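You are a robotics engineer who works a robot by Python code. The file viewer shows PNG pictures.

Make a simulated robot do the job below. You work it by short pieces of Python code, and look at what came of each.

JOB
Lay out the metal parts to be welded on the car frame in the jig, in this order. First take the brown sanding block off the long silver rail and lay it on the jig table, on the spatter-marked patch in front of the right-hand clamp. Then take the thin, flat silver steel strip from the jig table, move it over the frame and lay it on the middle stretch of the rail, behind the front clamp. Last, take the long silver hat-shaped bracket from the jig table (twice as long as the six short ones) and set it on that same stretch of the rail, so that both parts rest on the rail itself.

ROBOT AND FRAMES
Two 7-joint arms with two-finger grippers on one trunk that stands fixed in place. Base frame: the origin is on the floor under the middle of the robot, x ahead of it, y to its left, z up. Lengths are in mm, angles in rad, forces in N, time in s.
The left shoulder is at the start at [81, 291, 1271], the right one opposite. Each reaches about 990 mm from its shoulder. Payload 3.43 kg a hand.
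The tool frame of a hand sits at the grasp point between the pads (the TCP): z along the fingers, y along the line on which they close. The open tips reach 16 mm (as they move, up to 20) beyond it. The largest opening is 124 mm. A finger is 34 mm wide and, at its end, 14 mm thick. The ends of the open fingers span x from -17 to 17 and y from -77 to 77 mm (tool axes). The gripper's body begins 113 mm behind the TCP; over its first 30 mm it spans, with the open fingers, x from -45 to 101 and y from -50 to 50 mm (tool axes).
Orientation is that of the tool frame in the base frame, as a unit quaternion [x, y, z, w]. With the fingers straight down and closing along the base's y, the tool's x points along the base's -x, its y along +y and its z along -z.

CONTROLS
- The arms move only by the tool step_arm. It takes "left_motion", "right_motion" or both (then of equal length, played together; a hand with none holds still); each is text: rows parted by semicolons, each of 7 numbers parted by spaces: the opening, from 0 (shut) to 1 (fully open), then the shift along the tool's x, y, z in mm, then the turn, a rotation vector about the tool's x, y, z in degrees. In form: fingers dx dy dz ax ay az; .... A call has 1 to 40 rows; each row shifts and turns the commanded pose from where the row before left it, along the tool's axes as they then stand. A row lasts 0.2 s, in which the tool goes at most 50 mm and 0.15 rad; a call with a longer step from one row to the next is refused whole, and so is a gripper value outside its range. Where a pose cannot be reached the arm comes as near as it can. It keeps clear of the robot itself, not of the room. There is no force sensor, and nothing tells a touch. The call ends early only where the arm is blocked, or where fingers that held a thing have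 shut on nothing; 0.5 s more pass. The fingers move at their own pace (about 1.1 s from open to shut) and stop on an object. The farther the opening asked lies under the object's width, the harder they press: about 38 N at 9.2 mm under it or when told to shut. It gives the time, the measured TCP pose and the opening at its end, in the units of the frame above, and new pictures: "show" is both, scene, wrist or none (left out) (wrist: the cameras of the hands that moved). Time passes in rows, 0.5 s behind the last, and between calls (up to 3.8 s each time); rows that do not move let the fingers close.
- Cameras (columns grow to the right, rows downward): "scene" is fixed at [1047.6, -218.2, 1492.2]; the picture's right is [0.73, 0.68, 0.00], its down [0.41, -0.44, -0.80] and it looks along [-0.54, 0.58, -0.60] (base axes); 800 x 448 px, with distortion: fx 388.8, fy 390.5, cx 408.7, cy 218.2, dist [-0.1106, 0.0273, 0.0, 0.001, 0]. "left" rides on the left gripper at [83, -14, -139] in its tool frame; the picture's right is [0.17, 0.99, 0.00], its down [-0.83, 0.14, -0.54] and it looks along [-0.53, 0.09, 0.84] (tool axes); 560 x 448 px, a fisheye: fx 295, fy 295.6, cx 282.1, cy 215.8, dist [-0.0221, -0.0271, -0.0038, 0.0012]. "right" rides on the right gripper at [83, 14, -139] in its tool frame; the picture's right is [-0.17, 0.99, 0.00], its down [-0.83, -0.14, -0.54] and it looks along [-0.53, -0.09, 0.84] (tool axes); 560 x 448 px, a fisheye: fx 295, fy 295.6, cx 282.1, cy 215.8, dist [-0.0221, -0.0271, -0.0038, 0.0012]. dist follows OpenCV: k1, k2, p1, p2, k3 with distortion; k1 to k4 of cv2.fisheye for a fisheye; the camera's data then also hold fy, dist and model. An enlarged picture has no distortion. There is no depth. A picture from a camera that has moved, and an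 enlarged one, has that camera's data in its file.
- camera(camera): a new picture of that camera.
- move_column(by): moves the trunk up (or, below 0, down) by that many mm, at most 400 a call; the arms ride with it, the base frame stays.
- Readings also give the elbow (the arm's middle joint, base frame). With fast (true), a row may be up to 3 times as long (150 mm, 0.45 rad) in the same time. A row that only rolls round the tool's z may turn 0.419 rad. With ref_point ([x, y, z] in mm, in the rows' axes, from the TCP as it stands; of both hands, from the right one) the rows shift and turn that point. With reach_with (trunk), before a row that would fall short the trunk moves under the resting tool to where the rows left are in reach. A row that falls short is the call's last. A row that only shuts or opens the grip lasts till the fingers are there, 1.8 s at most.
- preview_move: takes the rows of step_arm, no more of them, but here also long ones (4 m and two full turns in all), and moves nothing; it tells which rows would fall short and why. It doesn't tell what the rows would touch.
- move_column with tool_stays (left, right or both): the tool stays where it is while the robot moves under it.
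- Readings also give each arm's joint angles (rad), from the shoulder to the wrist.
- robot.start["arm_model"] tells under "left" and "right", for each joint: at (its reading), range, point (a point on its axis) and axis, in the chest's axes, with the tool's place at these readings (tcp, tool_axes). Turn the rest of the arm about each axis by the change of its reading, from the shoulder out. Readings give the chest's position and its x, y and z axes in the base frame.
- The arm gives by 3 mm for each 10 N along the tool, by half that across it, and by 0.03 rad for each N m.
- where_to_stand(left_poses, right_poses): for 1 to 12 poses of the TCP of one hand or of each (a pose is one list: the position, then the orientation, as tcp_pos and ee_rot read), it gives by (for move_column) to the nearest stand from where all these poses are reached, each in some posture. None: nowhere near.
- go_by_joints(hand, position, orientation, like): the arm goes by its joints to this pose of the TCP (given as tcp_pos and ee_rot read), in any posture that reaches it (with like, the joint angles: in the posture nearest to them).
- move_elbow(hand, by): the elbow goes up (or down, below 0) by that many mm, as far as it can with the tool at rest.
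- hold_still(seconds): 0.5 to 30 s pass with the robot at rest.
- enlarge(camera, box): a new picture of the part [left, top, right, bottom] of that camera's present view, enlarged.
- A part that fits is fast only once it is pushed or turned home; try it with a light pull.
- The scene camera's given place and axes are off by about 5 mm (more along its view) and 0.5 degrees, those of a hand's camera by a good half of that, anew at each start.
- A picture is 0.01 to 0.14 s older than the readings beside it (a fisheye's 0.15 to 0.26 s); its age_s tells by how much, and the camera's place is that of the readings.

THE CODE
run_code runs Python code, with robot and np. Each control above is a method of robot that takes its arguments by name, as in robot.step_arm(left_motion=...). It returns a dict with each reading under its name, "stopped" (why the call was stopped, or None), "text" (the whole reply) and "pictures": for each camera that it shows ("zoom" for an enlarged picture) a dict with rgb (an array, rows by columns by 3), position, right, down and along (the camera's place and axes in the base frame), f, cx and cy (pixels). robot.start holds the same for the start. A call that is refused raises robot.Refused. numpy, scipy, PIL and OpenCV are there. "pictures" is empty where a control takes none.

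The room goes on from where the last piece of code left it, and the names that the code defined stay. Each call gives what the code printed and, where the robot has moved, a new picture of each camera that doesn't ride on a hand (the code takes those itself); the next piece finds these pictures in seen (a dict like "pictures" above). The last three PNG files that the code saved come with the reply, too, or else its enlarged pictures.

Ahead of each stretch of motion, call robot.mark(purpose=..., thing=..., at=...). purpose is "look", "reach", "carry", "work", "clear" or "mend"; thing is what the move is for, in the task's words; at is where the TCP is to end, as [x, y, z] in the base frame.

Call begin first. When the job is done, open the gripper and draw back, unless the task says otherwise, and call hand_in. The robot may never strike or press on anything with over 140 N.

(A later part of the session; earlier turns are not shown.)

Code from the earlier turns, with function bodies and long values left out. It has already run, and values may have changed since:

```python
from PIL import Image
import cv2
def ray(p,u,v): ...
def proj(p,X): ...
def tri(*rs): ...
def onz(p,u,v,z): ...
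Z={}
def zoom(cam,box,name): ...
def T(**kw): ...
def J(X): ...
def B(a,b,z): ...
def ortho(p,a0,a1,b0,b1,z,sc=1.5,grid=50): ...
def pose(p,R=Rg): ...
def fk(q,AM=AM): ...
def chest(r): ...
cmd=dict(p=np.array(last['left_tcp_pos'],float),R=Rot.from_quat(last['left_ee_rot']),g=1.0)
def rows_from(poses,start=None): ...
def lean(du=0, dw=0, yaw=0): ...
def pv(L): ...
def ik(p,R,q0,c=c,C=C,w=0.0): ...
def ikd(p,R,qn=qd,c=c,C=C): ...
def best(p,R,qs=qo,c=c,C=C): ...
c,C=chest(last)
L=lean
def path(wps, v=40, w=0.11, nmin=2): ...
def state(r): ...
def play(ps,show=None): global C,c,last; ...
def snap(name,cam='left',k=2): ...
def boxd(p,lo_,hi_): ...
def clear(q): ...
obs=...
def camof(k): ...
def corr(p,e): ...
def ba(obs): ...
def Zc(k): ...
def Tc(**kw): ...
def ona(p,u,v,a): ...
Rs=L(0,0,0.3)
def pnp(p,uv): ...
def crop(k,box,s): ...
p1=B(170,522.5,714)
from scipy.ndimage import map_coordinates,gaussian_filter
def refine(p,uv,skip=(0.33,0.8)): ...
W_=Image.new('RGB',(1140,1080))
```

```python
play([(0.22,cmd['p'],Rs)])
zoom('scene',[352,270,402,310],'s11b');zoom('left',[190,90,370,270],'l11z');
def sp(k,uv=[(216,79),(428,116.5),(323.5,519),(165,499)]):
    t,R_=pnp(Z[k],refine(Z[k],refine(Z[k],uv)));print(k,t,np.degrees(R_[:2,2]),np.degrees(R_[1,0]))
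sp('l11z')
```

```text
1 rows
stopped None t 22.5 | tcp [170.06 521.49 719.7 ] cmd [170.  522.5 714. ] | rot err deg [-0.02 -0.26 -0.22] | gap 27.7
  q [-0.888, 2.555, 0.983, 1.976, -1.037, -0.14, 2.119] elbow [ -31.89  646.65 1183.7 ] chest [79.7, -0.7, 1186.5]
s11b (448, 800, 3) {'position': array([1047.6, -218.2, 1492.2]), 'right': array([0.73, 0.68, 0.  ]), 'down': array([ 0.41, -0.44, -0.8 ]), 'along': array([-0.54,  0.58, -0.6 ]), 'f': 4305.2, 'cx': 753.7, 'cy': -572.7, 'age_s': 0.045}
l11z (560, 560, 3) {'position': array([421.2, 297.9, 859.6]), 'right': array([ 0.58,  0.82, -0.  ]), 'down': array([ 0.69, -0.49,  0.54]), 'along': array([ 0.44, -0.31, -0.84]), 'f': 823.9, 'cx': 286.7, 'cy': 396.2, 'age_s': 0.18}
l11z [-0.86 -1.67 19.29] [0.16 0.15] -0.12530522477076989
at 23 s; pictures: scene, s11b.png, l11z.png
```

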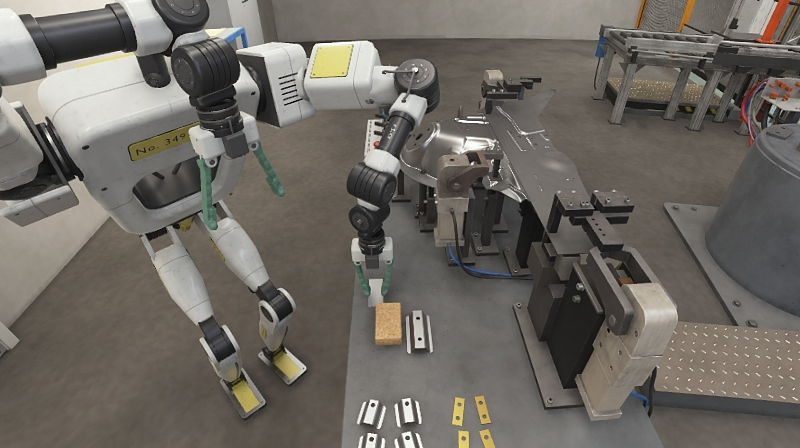

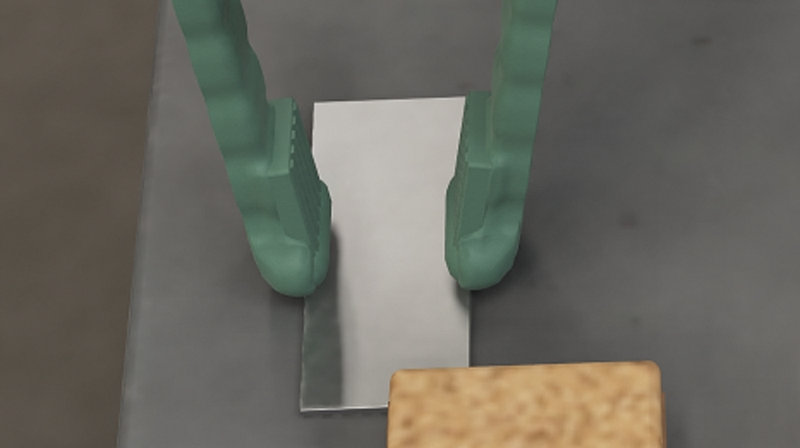

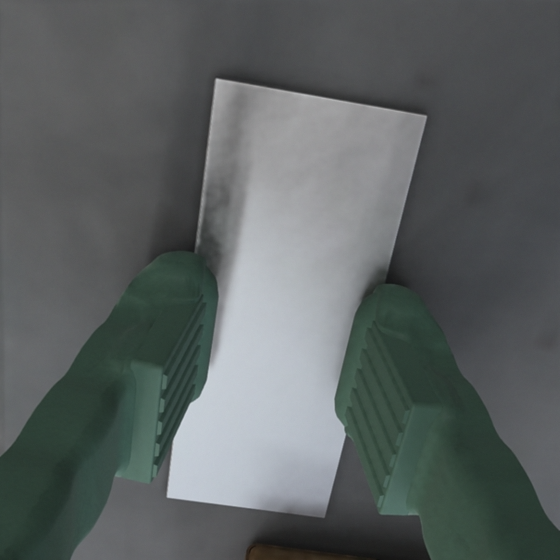

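```python
zoom('left',[130,100,250,330],'l11e')
zoom('scene',[335,265,395,325],'s11e')
p=robot.camera(camera='right')['pictures']['right'];uv=proj(p,B(170,455,690))[0]
zoom('right',[int(uv[0]-45),int(uv[1]-45),int(uv[0]+45),int(uv[1]+45)],'r11e');
```

```text
l11e (560, 560, 3) {'position': array([421.2, 297.9, 859.6]), 'right': array([ 0.58,  0.82, -0.  ]), 'down': array([ 0.69, -0.49,  0.54]), 'along': array([ 0.44, -0.31, -0.84]), 'f': 604.3, 'cx': 498.4, 'cy': 282.1, 'age_s': 0.18}
s11e (448, 800, 3) {'position': array([1047.6, -218.2, 1492.2]), 'right': array([0.73, 0.68, 0.  ]), 'down': array([ 0.41, -0.44, -0.8 ]), 'along': array([-0.54,  0.58, -0.6 ]), 'f': 2854.8, 'cx': 724.6, 'cy': -342.9, 'age_s': 0.045}
r11e (560, 560, 3) {'position': array([ 348. ,   15.8, 1232.9]), 'right': array([ 0.17,  0.99, -0.  ]), 'down': array([ 0.83, -0.14,  0.54]), 'along': array([ 0.53, -0.09, -0.84]), 'f': 1169.6, 'cx': -236.6, 'cy': 906.6, 'age_s': 0.175}
at 23 s; pictures: l11e.png, s11e.png, r11e.png
```

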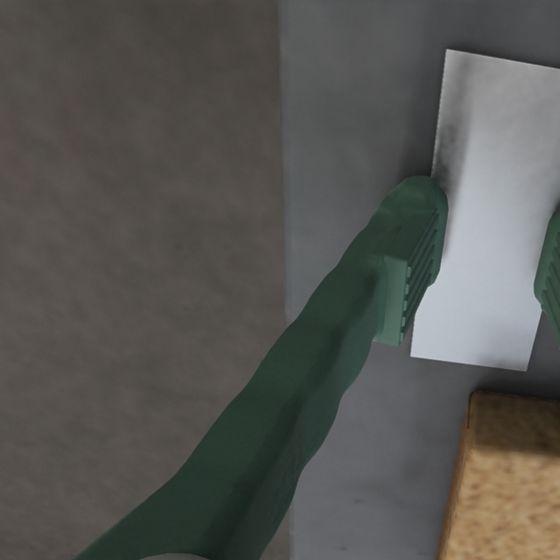

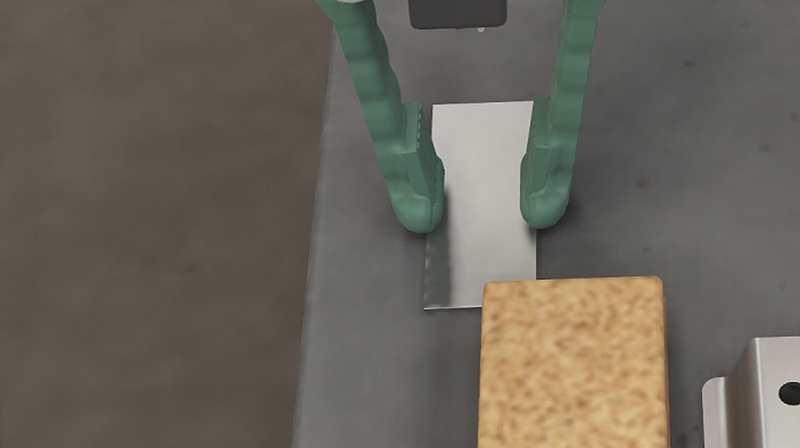

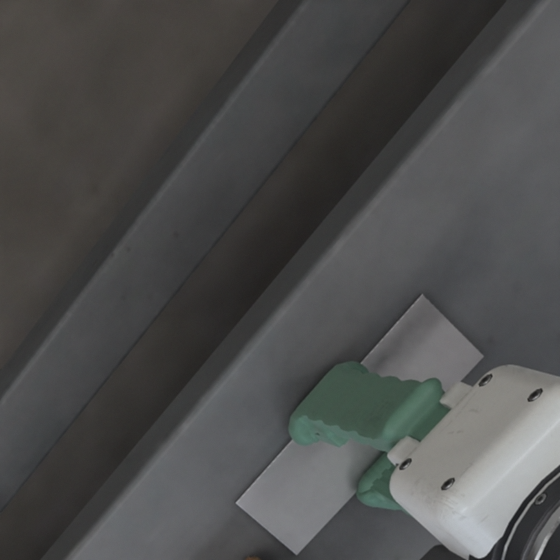

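```python
for k in obs: obs[k].pop('l6z',None)
import io,contextlib
with contextlib.redirect_stdout(io.StringIO()): E=ba(obs)
for k,L_ in dict(l11e=[(279,20),(282,160),(285,300),(291,545)],s11e=[(334,20),(315,200),(293,430)],r11e=[(490,64),(300,282),(130,482)]).items():
    print(k,[J(onz(Zc(k),u,v,699)).round(1) for u,v in L_])
print([J(onz(Zc('l11e'),u,v,701.5)).round(1) for u,v in [(446,49),(411,356),(527,371)]],[J(onz(Zc('s11e'),u,v,701.5)).round(1) for u,v in [(432,104),(424,308)]],[J(onz(Zc('r11e'),u,v,701.5)).round(1) for u,v in [(422,294),(235,503)]])
print(pv([(165,470,716,L(0,0,-90)),(165,470,735,L(0,0,-90)),(165,439,730,L(0,0,-90)),(165,439,713,L(0,0,-90)),(165,445,800,L(0,0,-85)),(175,540,980,L(5,0,-45)),(150,700,1080,L(8,0,-10)),(50,850,1085,L(8)),(5,930,1040,L(3)),(5,930,998,L(3))]))
```

```text
l11e [array([121.3, 459.4, 699. ]), array([158.2, 459.5, 699. ]), array([206.2, 459.7, 699. ]), array([337.6, 460.4, 699. ])]
s11e [array([ 70., 460., 699.]), array([164.8, 459.3, 699. ]), array([269. , 459.4, 699. ])]
r11e [array([ 57.8, 460.7, 699. ]), array([146.2, 459.3, 699. ]), array([241.4, 459.4, 699. ])]
[array([120.4, 501. , 701.5]), array([220.3, 501.9, 701.5]), array([220.1, 541.8, 701.5])] [array([120.3, 500.9, 701.5]), array([220. , 502. , 701.5])] [array([121. , 501.7, 701.5]), array([220.9, 502.4, 701.5])]
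left hand would fall short: row 3, 4, 5, 9 (row 3: joint 1, 2 at its end (1 is at the shoulder); short by 11.0 mm and 0.0 rad; another posture of the arm reaches the last pose; with reach_with the robot looks for a place from which the rows are in reach)
at 23 s; pictures: scene
```

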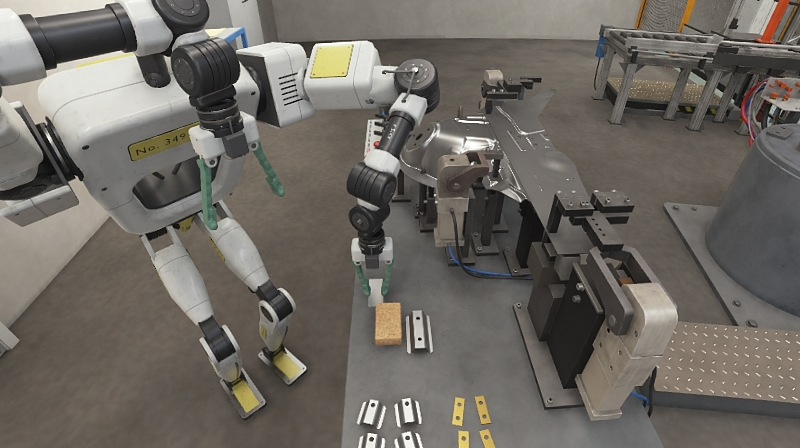

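```python
for a in [140,125,110,90]:
    q,m,e=best(B(a,439,713),L(0,0,-90),np.array([-0.95,2.5,1.1,2.0,-1.1,-.2,0.7]),c,C)
    print(a,q,round(m,3),pv([(a,470,716,L(0,0,-90)),(a,470,735,L(0,0,-90)),(a,439,730,L(0,0,-90)),(a,439,713,L(0,0,-90)),(a,445,800,L(0,0,-85)),(170,540,980,L(5,0,-45)),(150,700,1080,L(8,0,-10)),(50,850,1085,L(10))]))
for a,b in [(5,930),(5,925),(-5,930),(-15,930),(-30,935)]:
    for du in [3,8]:
        q,m,e=best(B(a,b,998),L(du),np.array([-0.5,2.5,0.3,.7,-1.1,.9,0.7]),c,C);q2,m2,e=best(B(a,b,1030),L(du),q,c,C)
        print(a,b,du,round(m,3),round(m2,3))
```

```text
140 [-1.14  2.56  1.27  2.17 -1.32 -0.34  0.78] 0.01 every row is in reach
125 [-1.12  2.53  1.22  2.21 -1.29 -0.35  0.79] 0.034 every row is in reach
110 [-1.1   2.51  1.18  2.25 -1.26 -0.37  0.8 ] 0.057 every row is in reach
90 [-1.06  2.48  1.11  2.3  -1.22 -0.39  0.8 ] 0.087 every row is in reach
5 930 3 0.04 -0.006
5 930 8 0.121 0.069
5 925 3 0.059 0.007
5 925 8 0.143 0.086
-5 930 3 0.06 0.01
-5 930 8 0.139 0.086
-15 930 3 0.079 0.027
-15 930 8 0.158 0.102
-30 935 3 0.088 0.038
-30 935 8 0.162 0.109
at 23 s; pictures: scene
```

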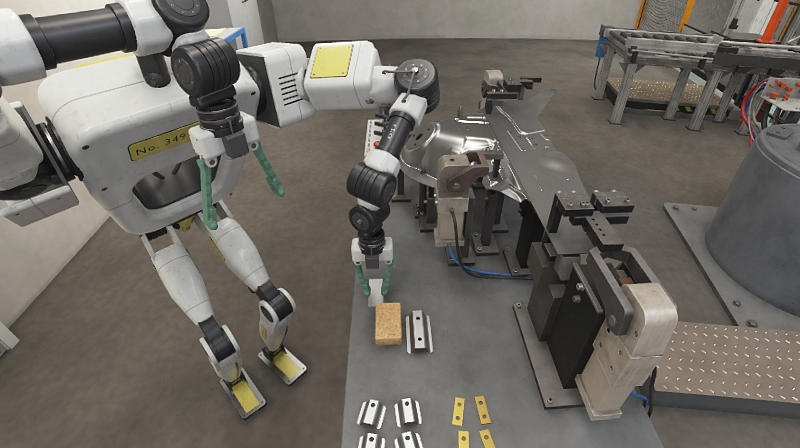

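```python
robot.mark(purpose='work',thing='thin flat silver steel strip',at=[float(x) for x in B(110,471,717)])
play(path([(0.22,B(138,498,716),L(0,0,-45))],v=10,w=0.12))
zoom('scene',[335,250,405,320],'s12');zoom('left',[170,70,390,290],'l12z');
```

```text
9 rows
stopped None t 24.6 | tcp [140.93 499.71 720.7 ] cmd [138. 498. 716.] | rot err deg [ 0.34 -0.11  0.57] | gap 26.9
  q [-0.841, 2.557, 0.894, 2.103, -0.984, -0.201, 1.429] elbow [ -37.26  645.52 1198.6 ] chest [80.4, -0.8, 1186.7]
s12 (448, 800, 3) {'position': array([1047.6, -218.2, 1492.2]), 'right': array([0.73, 0.68, 0.  ]), 'down': array([ 0.41, -0.44, -0.8 ]), 'along': array([-0.54,  0.58, -0.6 ]), 'f': 2457.7, 'cx': 647.4, 'cy': -200.6, 'age_s': 0.037}
l12z (560, 560, 3) {'position': array([439.1, 335.7, 859.8]), 'right': array([0.98, 0.17, 0.01]), 'down': array([ 0.14, -0.83,  0.54]), 'along': array([ 0.1 , -0.53, -0.84]), 'f': 641.3, 'cx': 286.0, 'cy': 378.3, 'age_s': 0.172}
at 25 s; pictures: scene, s12.png, l12z.png
```

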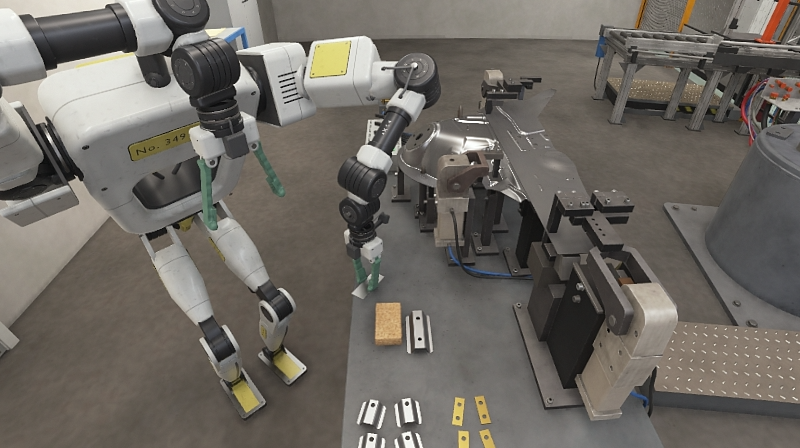

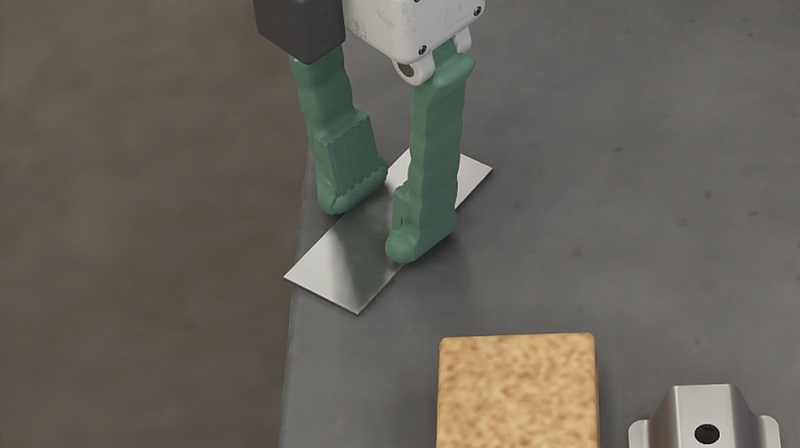

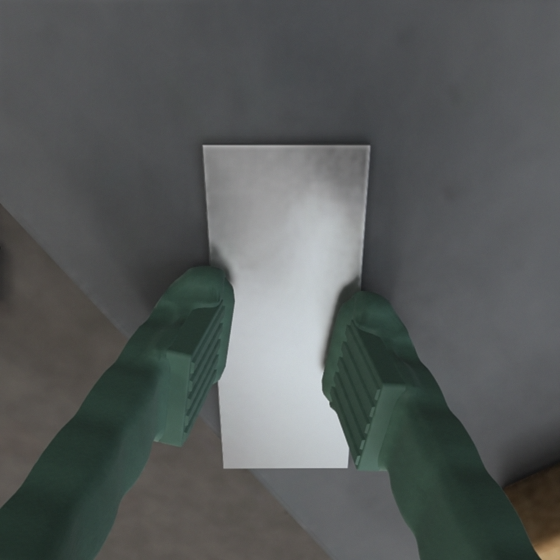

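```python
def spose(k,uv,z=701.5):
    Q=np.array([J(onz(Zc(k),u,v,z)) for u,v in uv]);d=Q[2]+Q[3]-Q[0]-Q[1];print(Q.round(1).tolist(),'centre',Q.mean(0),'yaw',np.degrees(np.arctan2(d[1],d[0])))
uv=[(203,145),(370,145),(348,468),(223,468)]
sp('l12z',uv);spose('l12z',uv)
play(path([(0.22,B(110,470,717),L(0,0,-104))],v=10,w=0.13))
zoom('scene',[325,245,395,315],'s13');zoom('left',[170,70,390,290],'l13z');
```

```text
l12z [-1.21  0.09 19.47] [0.32 0.72] 9.246372416672619
[[90.4, 513.5, 701.5], [113.0, 546.1, 701.5], [195.0, 489.3, 701.5], [172.0, 456.5, 701.5]] centre [142.6  501.37 701.5 ] yaw -34.79978612739111
10 rows
stopped None t 26.9 | tcp [111.94 470.72 720.9 ] cmd [110. 470. 717.] | rot err deg [ 0.34 -0.33  0.32] | gap 27.0
  q [-0.848, 2.546, 0.873, 2.224, -0.99, -0.286, 0.483] elbow [ -38.18  647.71 1196.3 ] chest [80.6, -0.4, 1186.4]
s13 (448, 800, 3) {'position': array([1047.6, -218.2, 1492.2]), 'right': array([0.73, 0.68, 0.  ]), 'down': array([ 0.41, -0.44, -0.8 ]), 'along': array([-0.54,  0.58, -0.6 ]), 'f': 2457.7, 'cx': 711.2, 'cy': -168.8, 'age_s': 0.046}
l13z (560, 560, 3) {'position': array([475.7, 307.3, 859.4]), 'right': array([ 0.65, -0.76,  0.  ]), 'down': array([-0.64, -0.55,  0.54]), 'along': array([-0.4 , -0.35, -0.84]), 'f': 641.3, 'cx': 286.0, 'cy': 378.3, 'age_s': 0.18}
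at 27 s; pictures: scene, s13.png, l13z.png
```

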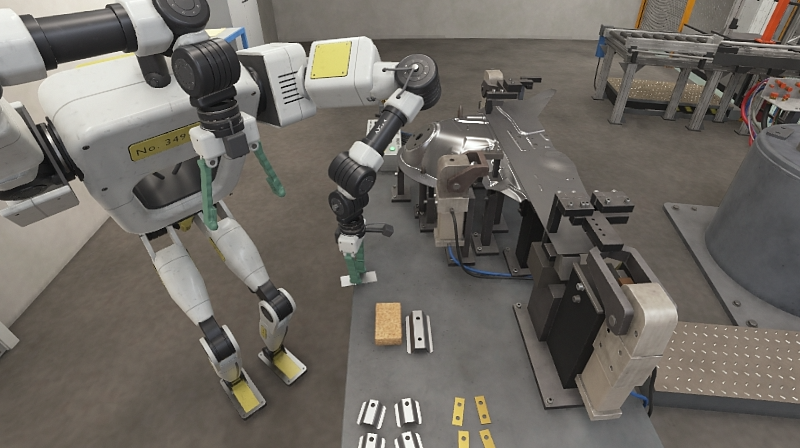

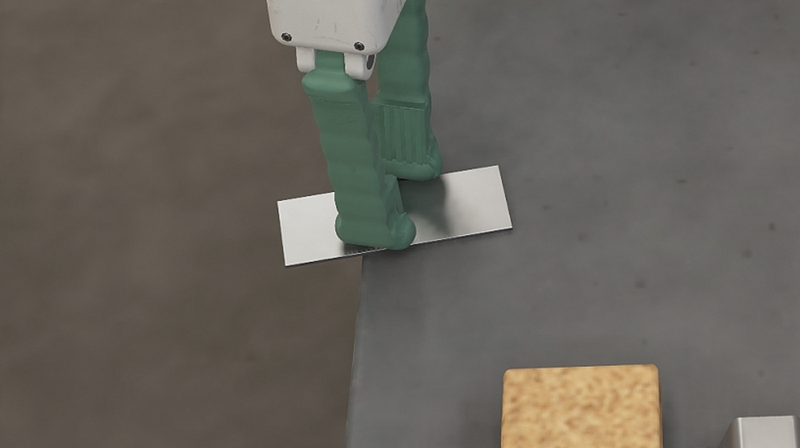

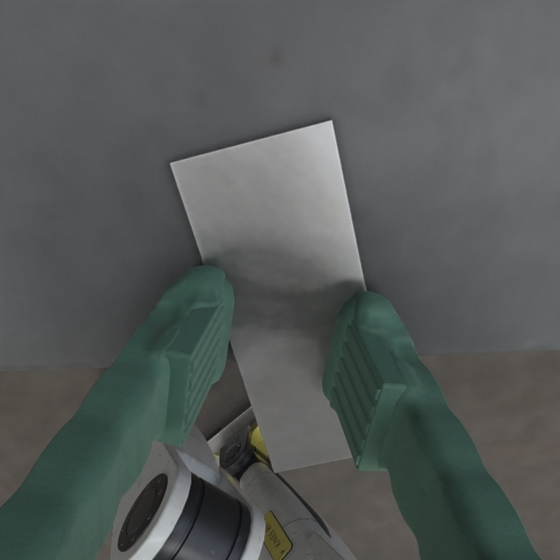

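```python
spose('s13',[(498,165),(512,228),(285,265),(277,201)])
for k,uv,z in [('l13z',(170,163),701.5),('l13z',(332,120.5),701.5),('l13z',(273.5,472.5),701.5),('l13z',(20,373),699),('l13z',(540,351),699),('s13',(361,260),699)]: print(k,J(onz(Zc(k),*uv,z)))
```

```text
[[89.2, 517.2, 701.5], [128.8, 524.4, 701.5], [146.1, 426.4, 701.5], [107.2, 419.1, 701.5]] centre [117.81 471.77 701.5 ] yaw -79.79069727910274
l13z [ 89.48 518.2  701.5 ]
l13z [128.58 525.1  701.5 ]
l13z [106.59 419.94 701.5 ]
l13z [ 35.31 461.21 699.  ]
l13z [186.77 457.61 699.  ]
s13 [142.38 458.78 699.  ]
at 27 s; pictures: none, as the robot has not moved
```

```python
Re=L(0,0,-79.8);pe=B(124.3,434.5,713)
robot.mark(purpose='reach',thing='thin flat silver steel strip',at=[float(x) for x in pe])
ps=[(0.22,B(110.5,470,723),cmd['R']),(0.22,B(111,469.5,729),cmd['R']),(0.30,B(114,462,731),L(0,0,-98)),(0.40,B(119,449,731),L(0,0,-90)),(0.41,B(123,438,730),L(0,0,-83)),(0.41,B(124.3,434.5,726),Re),(0.41,B(124.3,434.5,719),Re),(0.41,pe,Re)]
play(ps)
zoom('scene',[320,255,380,305],'s14');zoom('left',[170,50,390,270],'l14z');
```

```text
8 rows
stopped None t 28.8 | tcp [123.39 437.06 711.6 ] cmd [124.3 434.5 713. ] | rot err deg [0.   0.   0.08] | gap 50.3
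  q [-1.059, 2.56, 1.134, 2.224, -1.218, -0.347, 0.993] elbow [ -33.09  641.91 1135.  ] chest [81.2, 1.0, 1187.0]
s14 (448, 800, 3) {'position': array([1047.6, -218.2, 1492.2]), 'right': array([0.73, 0.68, 0.  ]), 'down': array([ 0.41, -0.44, -0.8 ]), 'along': array([-0.54,  0.58, -0.6 ]), 'f': 3436.2, 'cx': 923.5, 'cy': -324.8, 'age_s': 0.039}
l14z (560, 560, 3) {'position': array([433.2, 296.7, 852.4]), 'right': array([ 0.91, -0.42, -0.  ]), 'down': array([-0.36, -0.76,  0.54]), 'along': array([-0.23, -0.49, -0.84]), 'f': 619.2, 'cx': 285.9, 'cy': 430.2, 'age_s': 0.173}
at 29 s; pictures: scene, s14.png, l14z.png
```

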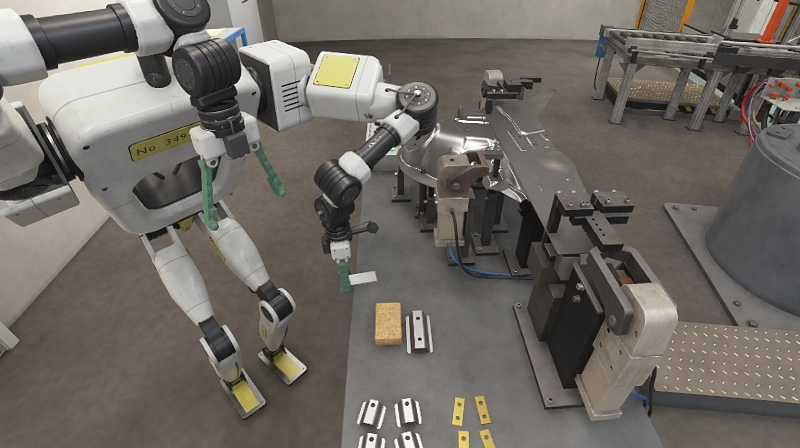

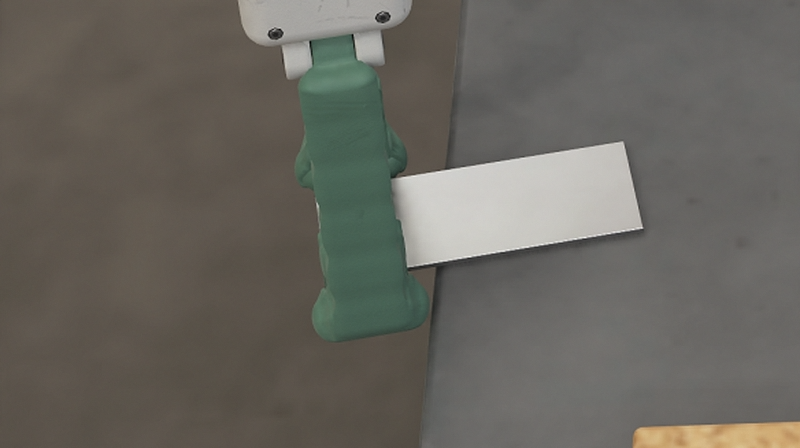

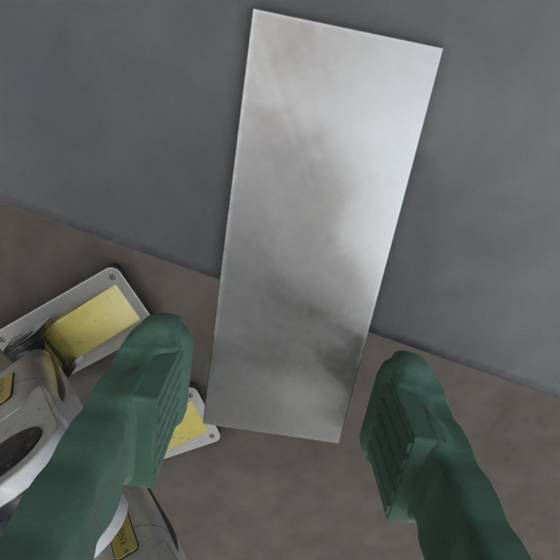

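```python
uvS=[(253,9),(443,48),(338,442),(203,423)]
t,R_=pnp(Z['l14z'],refine(Z['l14z'],uvS,skip=(2,3)));print(t,np.degrees(R_[:2,2]),np.degrees(R_[1,0]))
if 10<t[2]<13.8:
    play([(0.24,cmd['p'],Re)])
    zoom('scene',[320,255,380,305],'s15');zoom('left',[170,50,390,270],'l15z')
    t,R_=pnp(Z['l15z'],refine(Z['l15z'],refine(Z['l15z'],uvS,skip=(.7,3)),skip=(.7,3)));print(t,np.degrees(R_[:2,2]),np.degrees(R_[1,0]))
```

```text
[36.16 -1.65 12.12] [0.26 0.19] -0.3712583811896998
1 rows
stopped None t 29.5 | tcp [123.46 436.99 711.5 ] cmd [124.3 434.5 713. ] | rot err deg [0.   0.   0.08] | gap 40.1
  q [-1.059, 2.56, 1.134, 2.224, -1.216, -0.347, 0.991] elbow [ -33.09  641.91 1135.  ] chest [81.1, 0.9, 1187.0]
s15 (448, 800, 3) {'position': array([1047.6, -218.2, 1492.2]), 'right': array([0.73, 0.68, 0.  ]), 'down': array([ 0.41, -0.44, -0.8 ]), 'along': array([-0.54,  0.58, -0.6 ]), 'f': 3436.2, 'cx': 923.5, 'cy': -324.8, 'age_s': 0.019}
l15z (560, 560, 3) {'position': array([433.3, 296.7, 852.3]), 'right': array([ 0.91, -0.42, -0.  ]), 'down': array([-0.36, -0.76,  0.54]), 'along': array([-0.23, -0.49, -0.84]), 'f': 619.2, 'cx': 285.9, 'cy': 430.2, 'age_s': 0.187}
[36.5  -1.6  10.59] [0.44 0.21] -0.02764467513687014
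at 30 s; pictures: scene, s15.png, l15z.png
```

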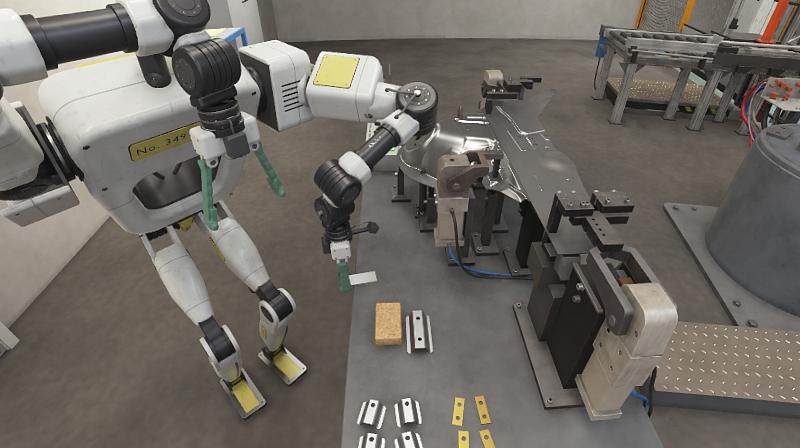

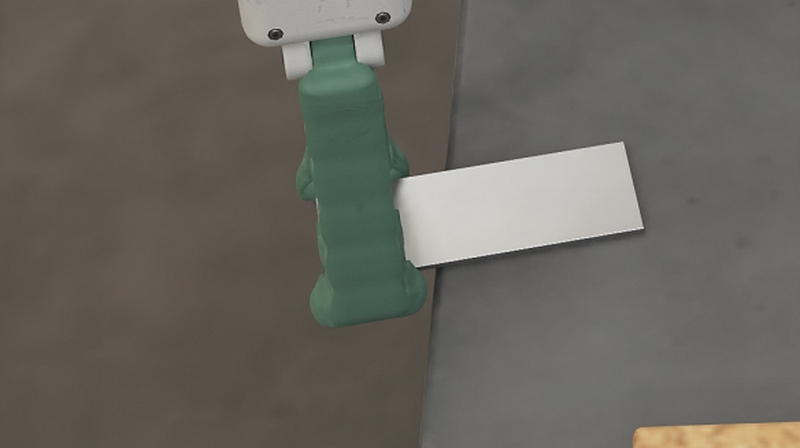

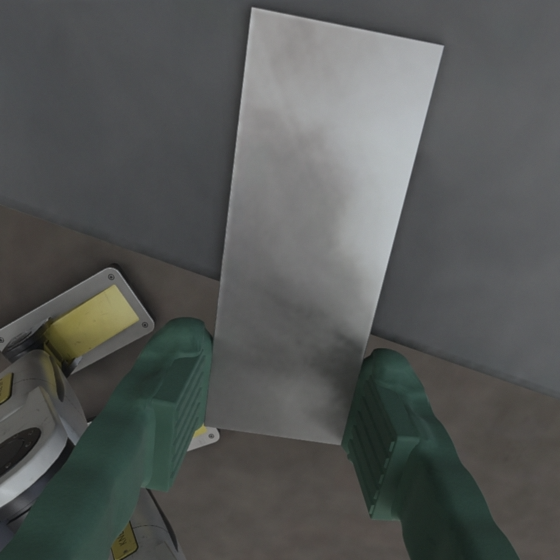

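```python
robot.mark(purpose='carry',thing='thin flat silver steel strip',at=[float(x) for x in B(8,930,999)])
play(path([(0.24,B(124.3,436,728),Re),(0.24,B(128,462,760),L(0,0,-76))],v=20))
zoom('scene',[325,245,395,305],'s16');zoom('left',[170,50,390,270],'l16z')
t,R_=pnp(Z['l16z'],refine(Z['l16z'],refine(Z['l16z'],uvS,skip=(.7,3)),skip=(.7,3)));print(t,np.degrees(R_[:2,2]),np.degrees(R_[1,0]))
Image.fromarray(np.vstack([ortho(Zc('s_mid2'),-200,200,870,1090,979,2.5),ortho(Zc('l_rail'),-200,200,870,1090,979,2.5)])).save('o_rail.png')
```

```text
5 rows
stopped None t 30.9 | tcp [127.92 462.52 758.8 ] cmd [128. 462. 760.] | rot err deg [-0.22  0.06 -0.02] | gap 40.1
  q [-0.911, 2.506, 1.129, 2.255, -1.218, -0.213, 1.03] elbow [ -50.56  654.14 1183.5 ] chest [81.1, 1.1, 1186.8]
s16 (448, 800, 3) {'position': array([1047.6, -218.2, 1492.2]), 'right': array([0.73, 0.68, 0.  ]), 'down': array([ 0.41, -0.44, -0.8 ]), 'along': array([-0.54,  0.58, -0.6 ]), 'f': 2872.3, 'cx': 763.0, 'cy': -197.3, 'age_s': 0.047}
l16z (560, 560, 3) {'position': array([450.2, 315.4, 897.5]), 'right': array([ 0.93, -0.37, -0.  ]), 'down': array([-0.31, -0.78,  0.54]), 'along': array([-0.2 , -0.5 , -0.84]), 'f': 619.2, 'cx': 285.9, 'cy': 430.2, 'age_s': 0.181}
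[36.48 -1.6  10.6 ] [0.42 0.27] -0.02480598898036066
at 31 s; pictures: scene, s16.png, l16z.png, o_rail.png
```

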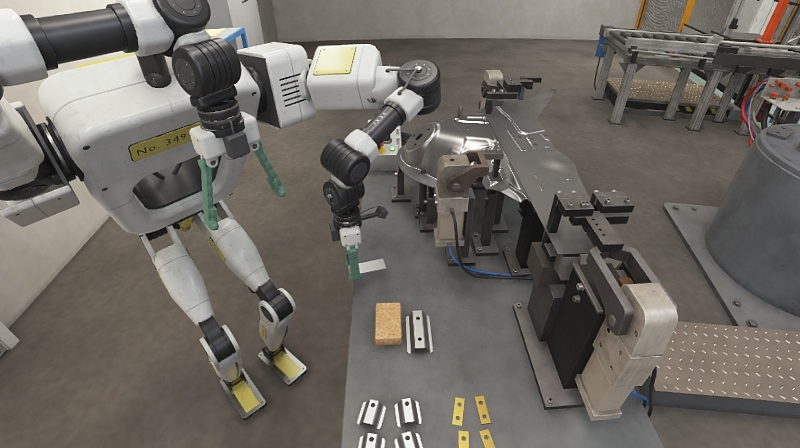

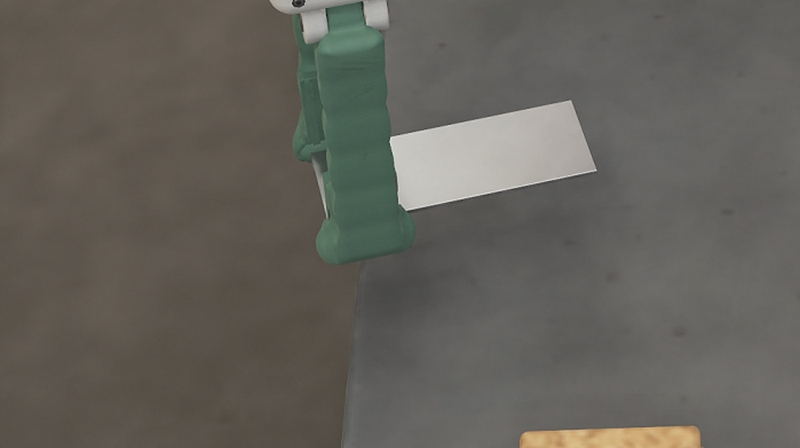

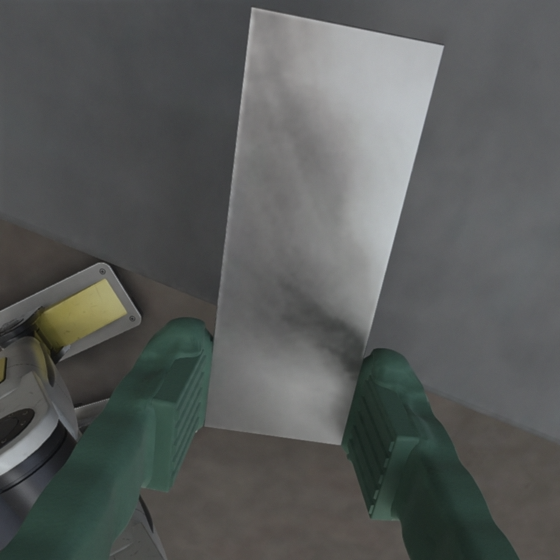

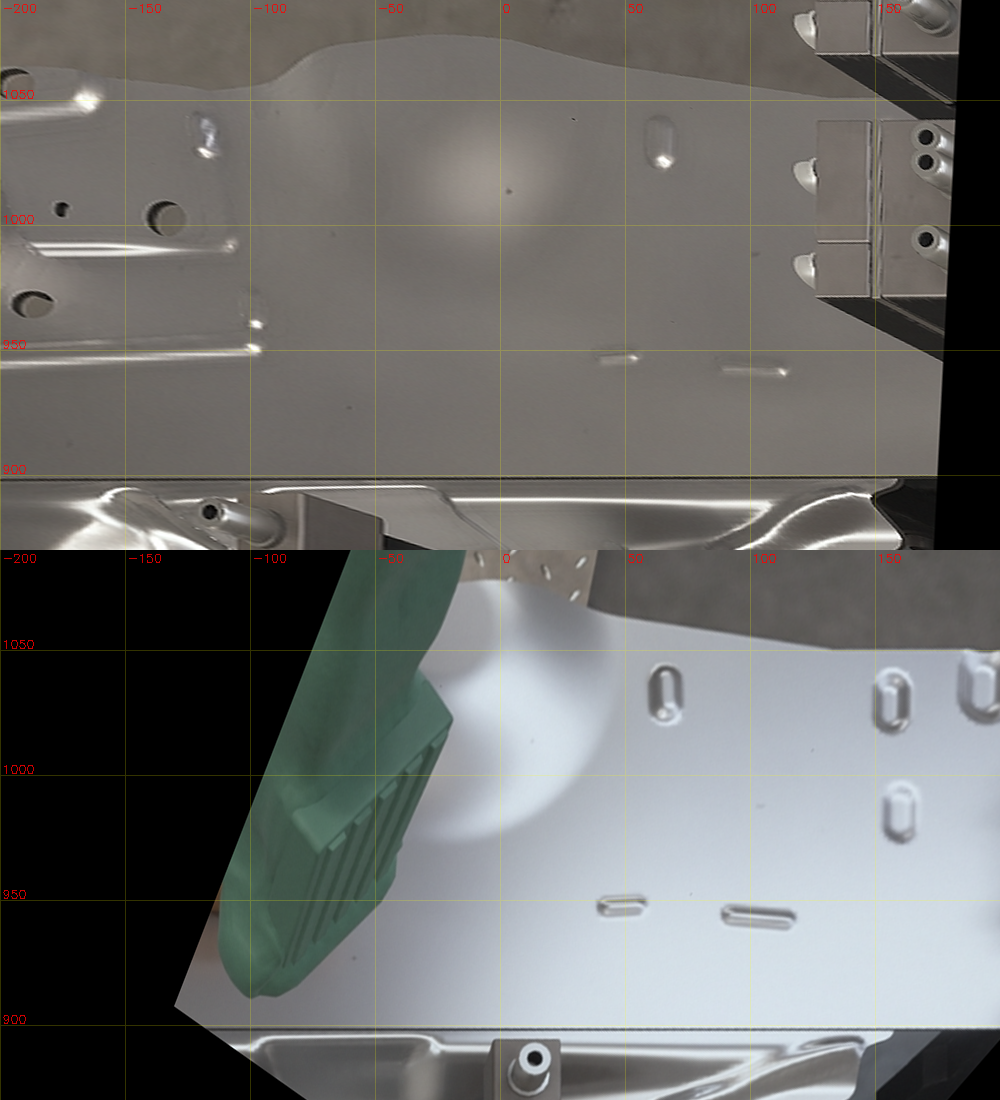

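```python
g=0.24
robot.mark(purpose='carry',thing='thin flat silver steel strip',at=[float(x) for x in B(-3,932,999)])
ps=path([(g,B(165,515,900),L(2,0,-56)),(g,B(168,600,1055),L(6,0,-32)),(g,B(130,720,1100),L(10,0,-14)),(g,B(50,850,1096),L(11,0,-3)),(g,B(3,920,1068),L(9)),(g,B(-3,930,1022),L(6))],v=40)
# clearance of the strip's corners to the front clamp
cl=[]
for _,p,R in ps:
    Q=np.array([J(p+R.apply([x,y,z])) for x,y,z in [(87,20,13),(87,-20,13),(40,-20,13),(17,-35,20),(-17,-35,20),(17,35,20)]]);cl.append(boxd(Q,(-15,695,700),(82,867,1038)).min())
print(np.round(cl))
play(ps)
snap('l17');zoom('scene',[495,125,585,200],'s17');zoom('left',[150,50,430,330],'l17z');
```

```text
[148. 142. 133. 123. 111.  97.  85.  72.  56.  36.  19.  27.  34.  34.  32.  31.  31.  32.  22.  22.  27.  28.]
22 rows
stopped None t 35.7 | tcp [  -2.83  931.97 1020.7 ] cmd [  -3.  930. 1022.] | rot err deg [-0.02 -0.22 -0.12] | gap 40.1
  q [-0.353, 2.498, 0.239, 0.789, -1.098, 1.051, 0.881] elbow [-101.68  625.65 1329.7 ] chest [81.4, 1.1, 1186.6]
s17 (448, 800, 3) {'position': array([1047.6, -218.2, 1492.2]), 'right': array([0.73, 0.68, 0.  ]), 'down': array([ 0.41, -0.44, -0.8 ]), 'along': array([-0.54,  0.58, -0.6 ]), 'f': 2256.3, 'cx': -377.4, 'cy': 553.7, 'age_s': 0.029}
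l17z (560, 560, 3) {'position': array([ 580.1,  719.5, 1150.4]), 'right': array([ 0.58,  0.81, -0.02]), 'down': array([ 0.64, -0.44,  0.63]), 'along': array([ 0.5 , -0.38, -0.78]), 'f': 463.6, 'cx': 260.0, 'cy': 341.6, 'age_s': 0.163}
at 36 s; pictures: scene, l17.png, s17.png, l17z.png
```

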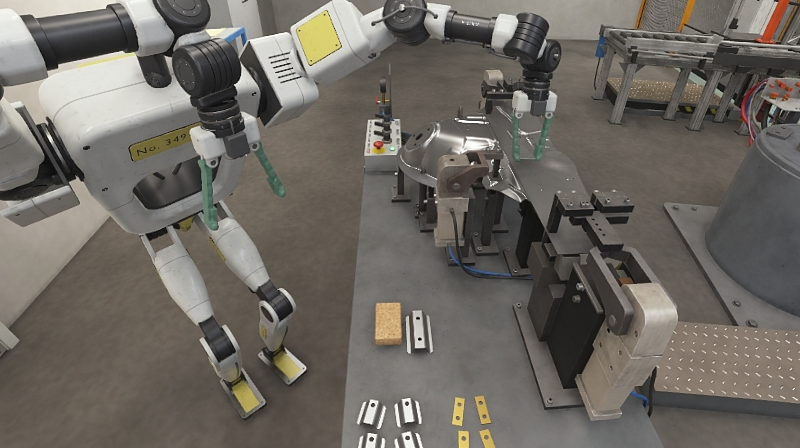

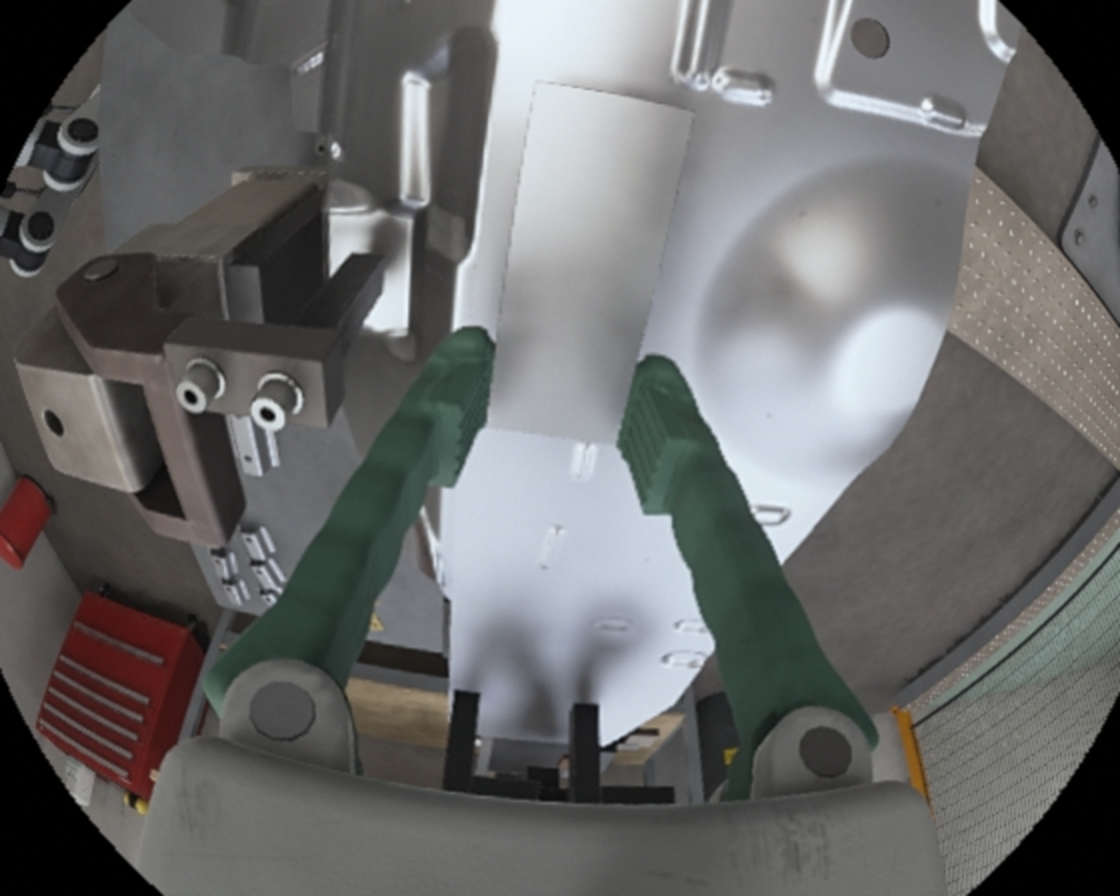

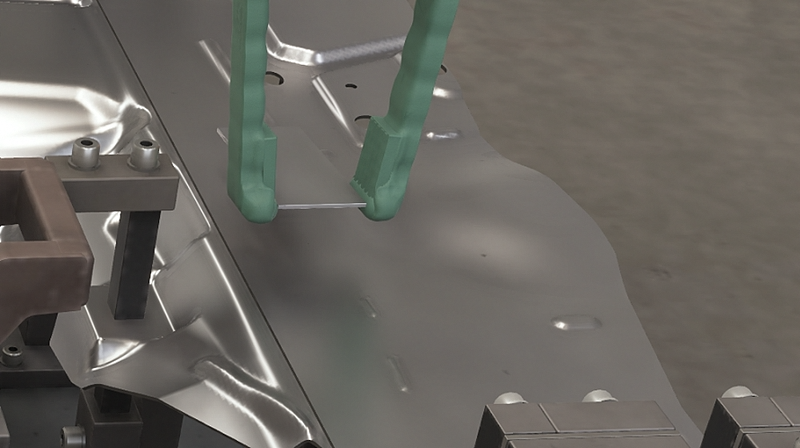

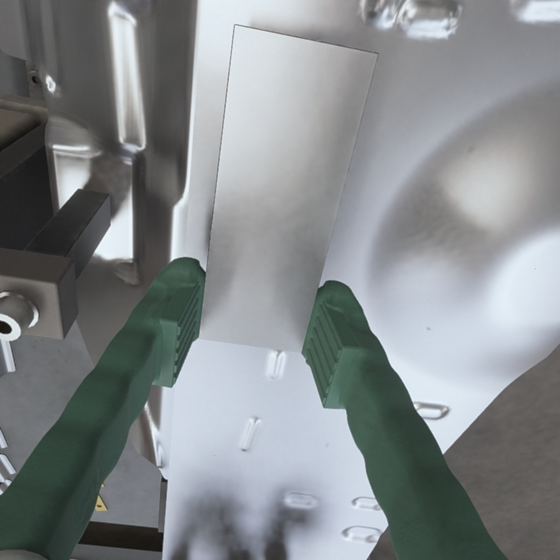

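```python
R5=L(5)
play(path([(g,B(-3,930,997),R5)],v=10))
zoom('scene',[495,135,565,190],'s18');zoom('left',[170,50,390,270],'l18z');
```

```text
5 rows
stopped None t 36.9 | tcp [ -2.76 931.05 999.3 ] cmd [ -3. 930. 997.] | rot err deg [ 0.16 -0.15 -0.32] | gap 40.1
  q [-0.375, 2.48, 0.274, 0.819, -1.086, 0.991, 0.904] elbow [-104.72  630.81 1321.9 ] chest [80.8, -0.3, 1187.7]
s18 (448, 800, 3) {'position': array([1047.6, -218.2, 1492.2]), 'right': array([0.73, 0.68, 0.  ]), 'down': array([ 0.41, -0.44, -0.8 ]), 'along': array([-0.54,  0.58, -0.6 ]), 'f': 3090.3, 'cx': -579.6, 'cy': 672.6, 'age_s': 0.025}
l18z (560, 560, 3) {'position': array([ 579.8,  717. , 1132. ]), 'right': array([ 0.59,  0.81, -0.01]), 'down': array([ 0.64, -0.46,  0.61]), 'along': array([ 0.49, -0.37, -0.79]), 'f': 619.2, 'cx': 285.9, 'cy': 430.2, 'age_s': 0.159}
at 37 s; pictures: scene, s18.png, l18z.png
```

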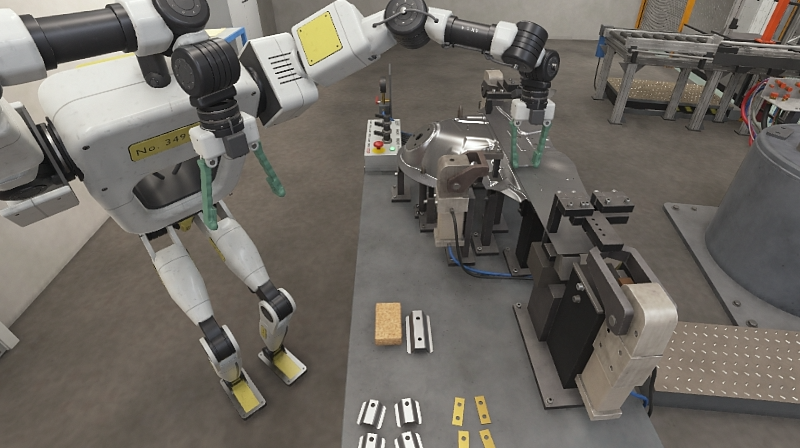

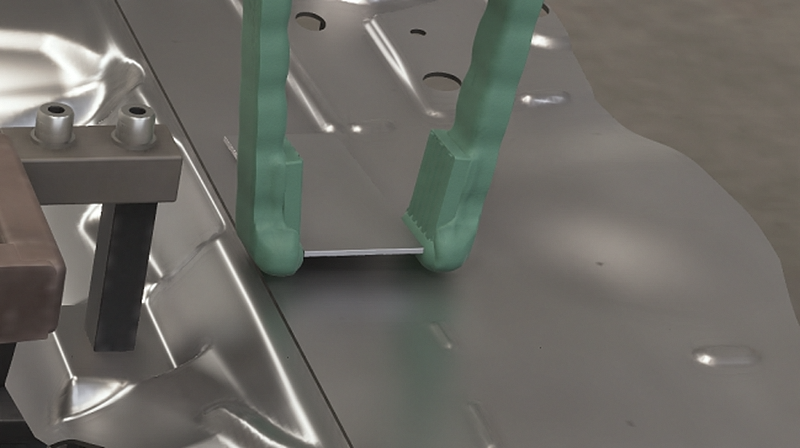

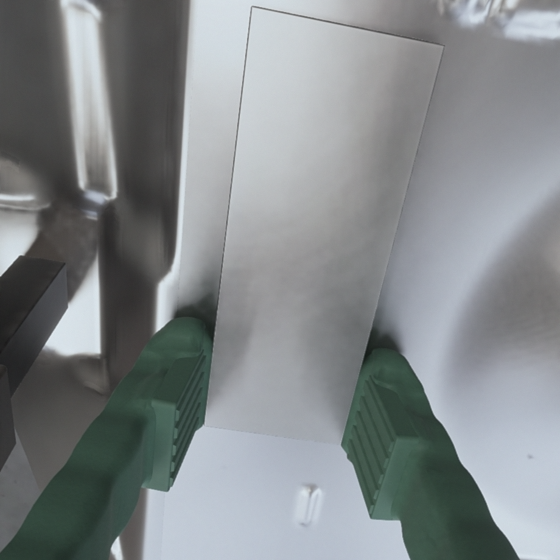

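```python
robot.mark(purpose='clear',thing='thin flat silver steel strip',at=[float(x) for x in B(-4,928,1045)])
p0=B(-3,930,999)
ps=[(0.34,p0,R5),(0.39,p0,R5)]
sv=dict(cmd);cmd.update(g=0.39,p=p0)
ps+=path([(0.39,B(-4,928,1045),L(9))],v=25);cmd.update(sv)
play(ps)
zoom('scene',[495,135,565,190],'s19');zoom('left',[150,30,430,310],'l19z');
```

```text
6 rows
stopped None t 38.7 | tcp [  -4.03  929.07 1043.5 ] cmd [  -4.  928. 1045.] | rot err deg [ 0.22  0.14 -0.29] | gap 48.3
  q [-0.295, 2.48, 0.236, 0.806, -1.107, 1.068, 0.871] elbow [-116.25  621.55 1343.7 ] chest [80.3, 0.1, 1186.1]
s19 (448, 800, 3) {'position': array([1047.6, -218.2, 1492.2]), 'right': array([0.73, 0.68, 0.  ]), 'down': array([ 0.41, -0.44, -0.8 ]), 'along': array([-0.54,  0.58, -0.6 ]), 'f': 3090.3, 'cx': -579.6, 'cy': 672.6, 'age_s': 0.051}
l19z (560, 560, 3) {'position': array([ 571.4,  723.3, 1170. ]), 'right': array([ 0.58,  0.81, -0.02]), 'down': array([ 0.62, -0.43,  0.66]), 'along': array([ 0.53, -0.4 , -0.75]), 'f': 442.1, 'cx': 259.7, 'cy': 386.7, 'age_s': 0.186}
at 39 s; pictures: scene, s19.png, l19z.png
```

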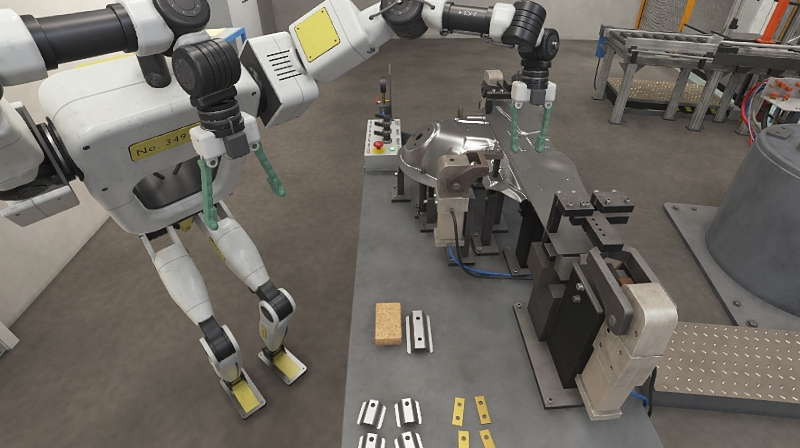

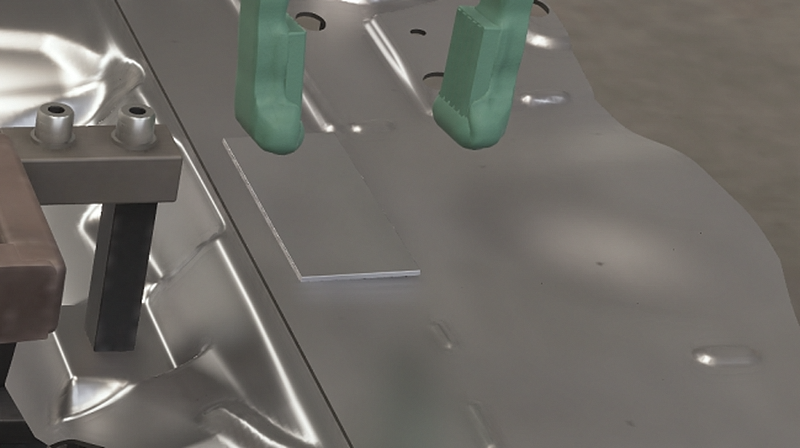

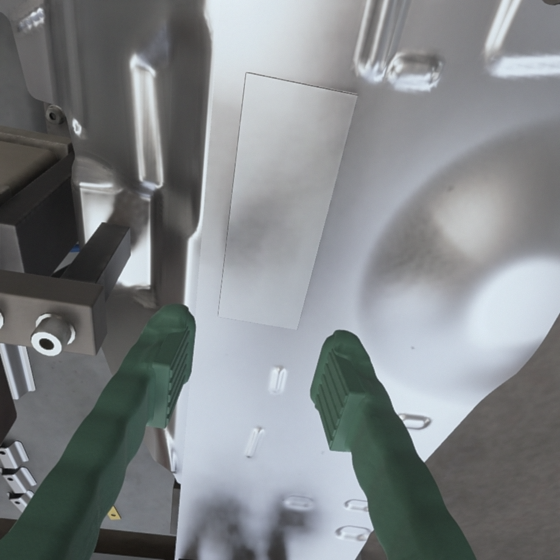

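```python
for v in [dict(s19=(223,139),l19z=(246,73)),dict(s19=(301,276),l19z=(218,316)),dict(s19=(419,270),l19z=(297,329))]:print(Tc(**v))
Rk=L(18)
robot.mark(purpose='reach',thing='long silver hat-shaped bracket',at=[float(x) for x in B(316,629,726)])
play(path([(0.38,B(50,870,1088),L(13)),(0.37,B(165,745,1080),Rk),(0.36,B(262,640,950),Rk),(0.345,B(311,627.5,765),Rk)],v=42))
snap('l20');zoom('scene',[330,130,540,370],'s20arm');zoom('scene',[370,290,450,360],'s20');zoom('left',[170,90,390,310],'l20z');
```

```text
(array([-87.36, 909.6 , 981.48]), array([0.3, 0.3]))
(array([ 12.61, 910.36, 982.57]), array([0.4, 0.4]))
(array([ 12.24, 950.  , 983.6 ]), array([0.8, 0.8]))
18 rows
stopped None t 42.7 | tcp [310.99 628.05 763.4 ] cmd [311.  627.5 765. ] | rot err deg [-0.35 -0.09 -0.08] | gap 42.3
  q [-0.82, 2.564, 0.974, 1.63, -0.744, 0.014, 1.841] elbow [ -33.3   643.96 1205.4 ] chest [81.1, 0.9, 1185.0]
s20arm (448, 800, 3) {'position': array([1047.6, -218.2, 1492.2]), 'right': array([0.73, 0.68, 0.  ]), 'down': array([ 0.41, -0.44, -0.8 ]), 'along': array([-0.54,  0.58, -0.6 ]), 'f': 711.3, 'cx': 350.1, 'cy': 163.4, 'age_s': 0.036}
s20 (448, 800, 3) {'position': array([1047.6, -218.2, 1492.2]), 'right': array([0.73, 0.68, 0.  ]), 'down': array([ 0.41, -0.44, -0.8 ]), 'along': array([-0.54,  0.58, -0.6 ]), 'f': 2429.0, 'cx': 392.1, 'cy': -448.1, 'age_s': 0.036}
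l20z (560, 560, 3) {'position': array([569.3, 300.5, 871. ]), 'right': array([ 0.59,  0.81, -0.05]), 'down': array([ 0.54, -0.34,  0.77]), 'along': array([ 0.6 , -0.48, -0.64]), 'f': 660.4, 'cx': 285.8, 'cy': 324.1, 'age_s': 0.17}
at 43 s; pictures: scene, s20arm.png, s20.png, l20z.png
```

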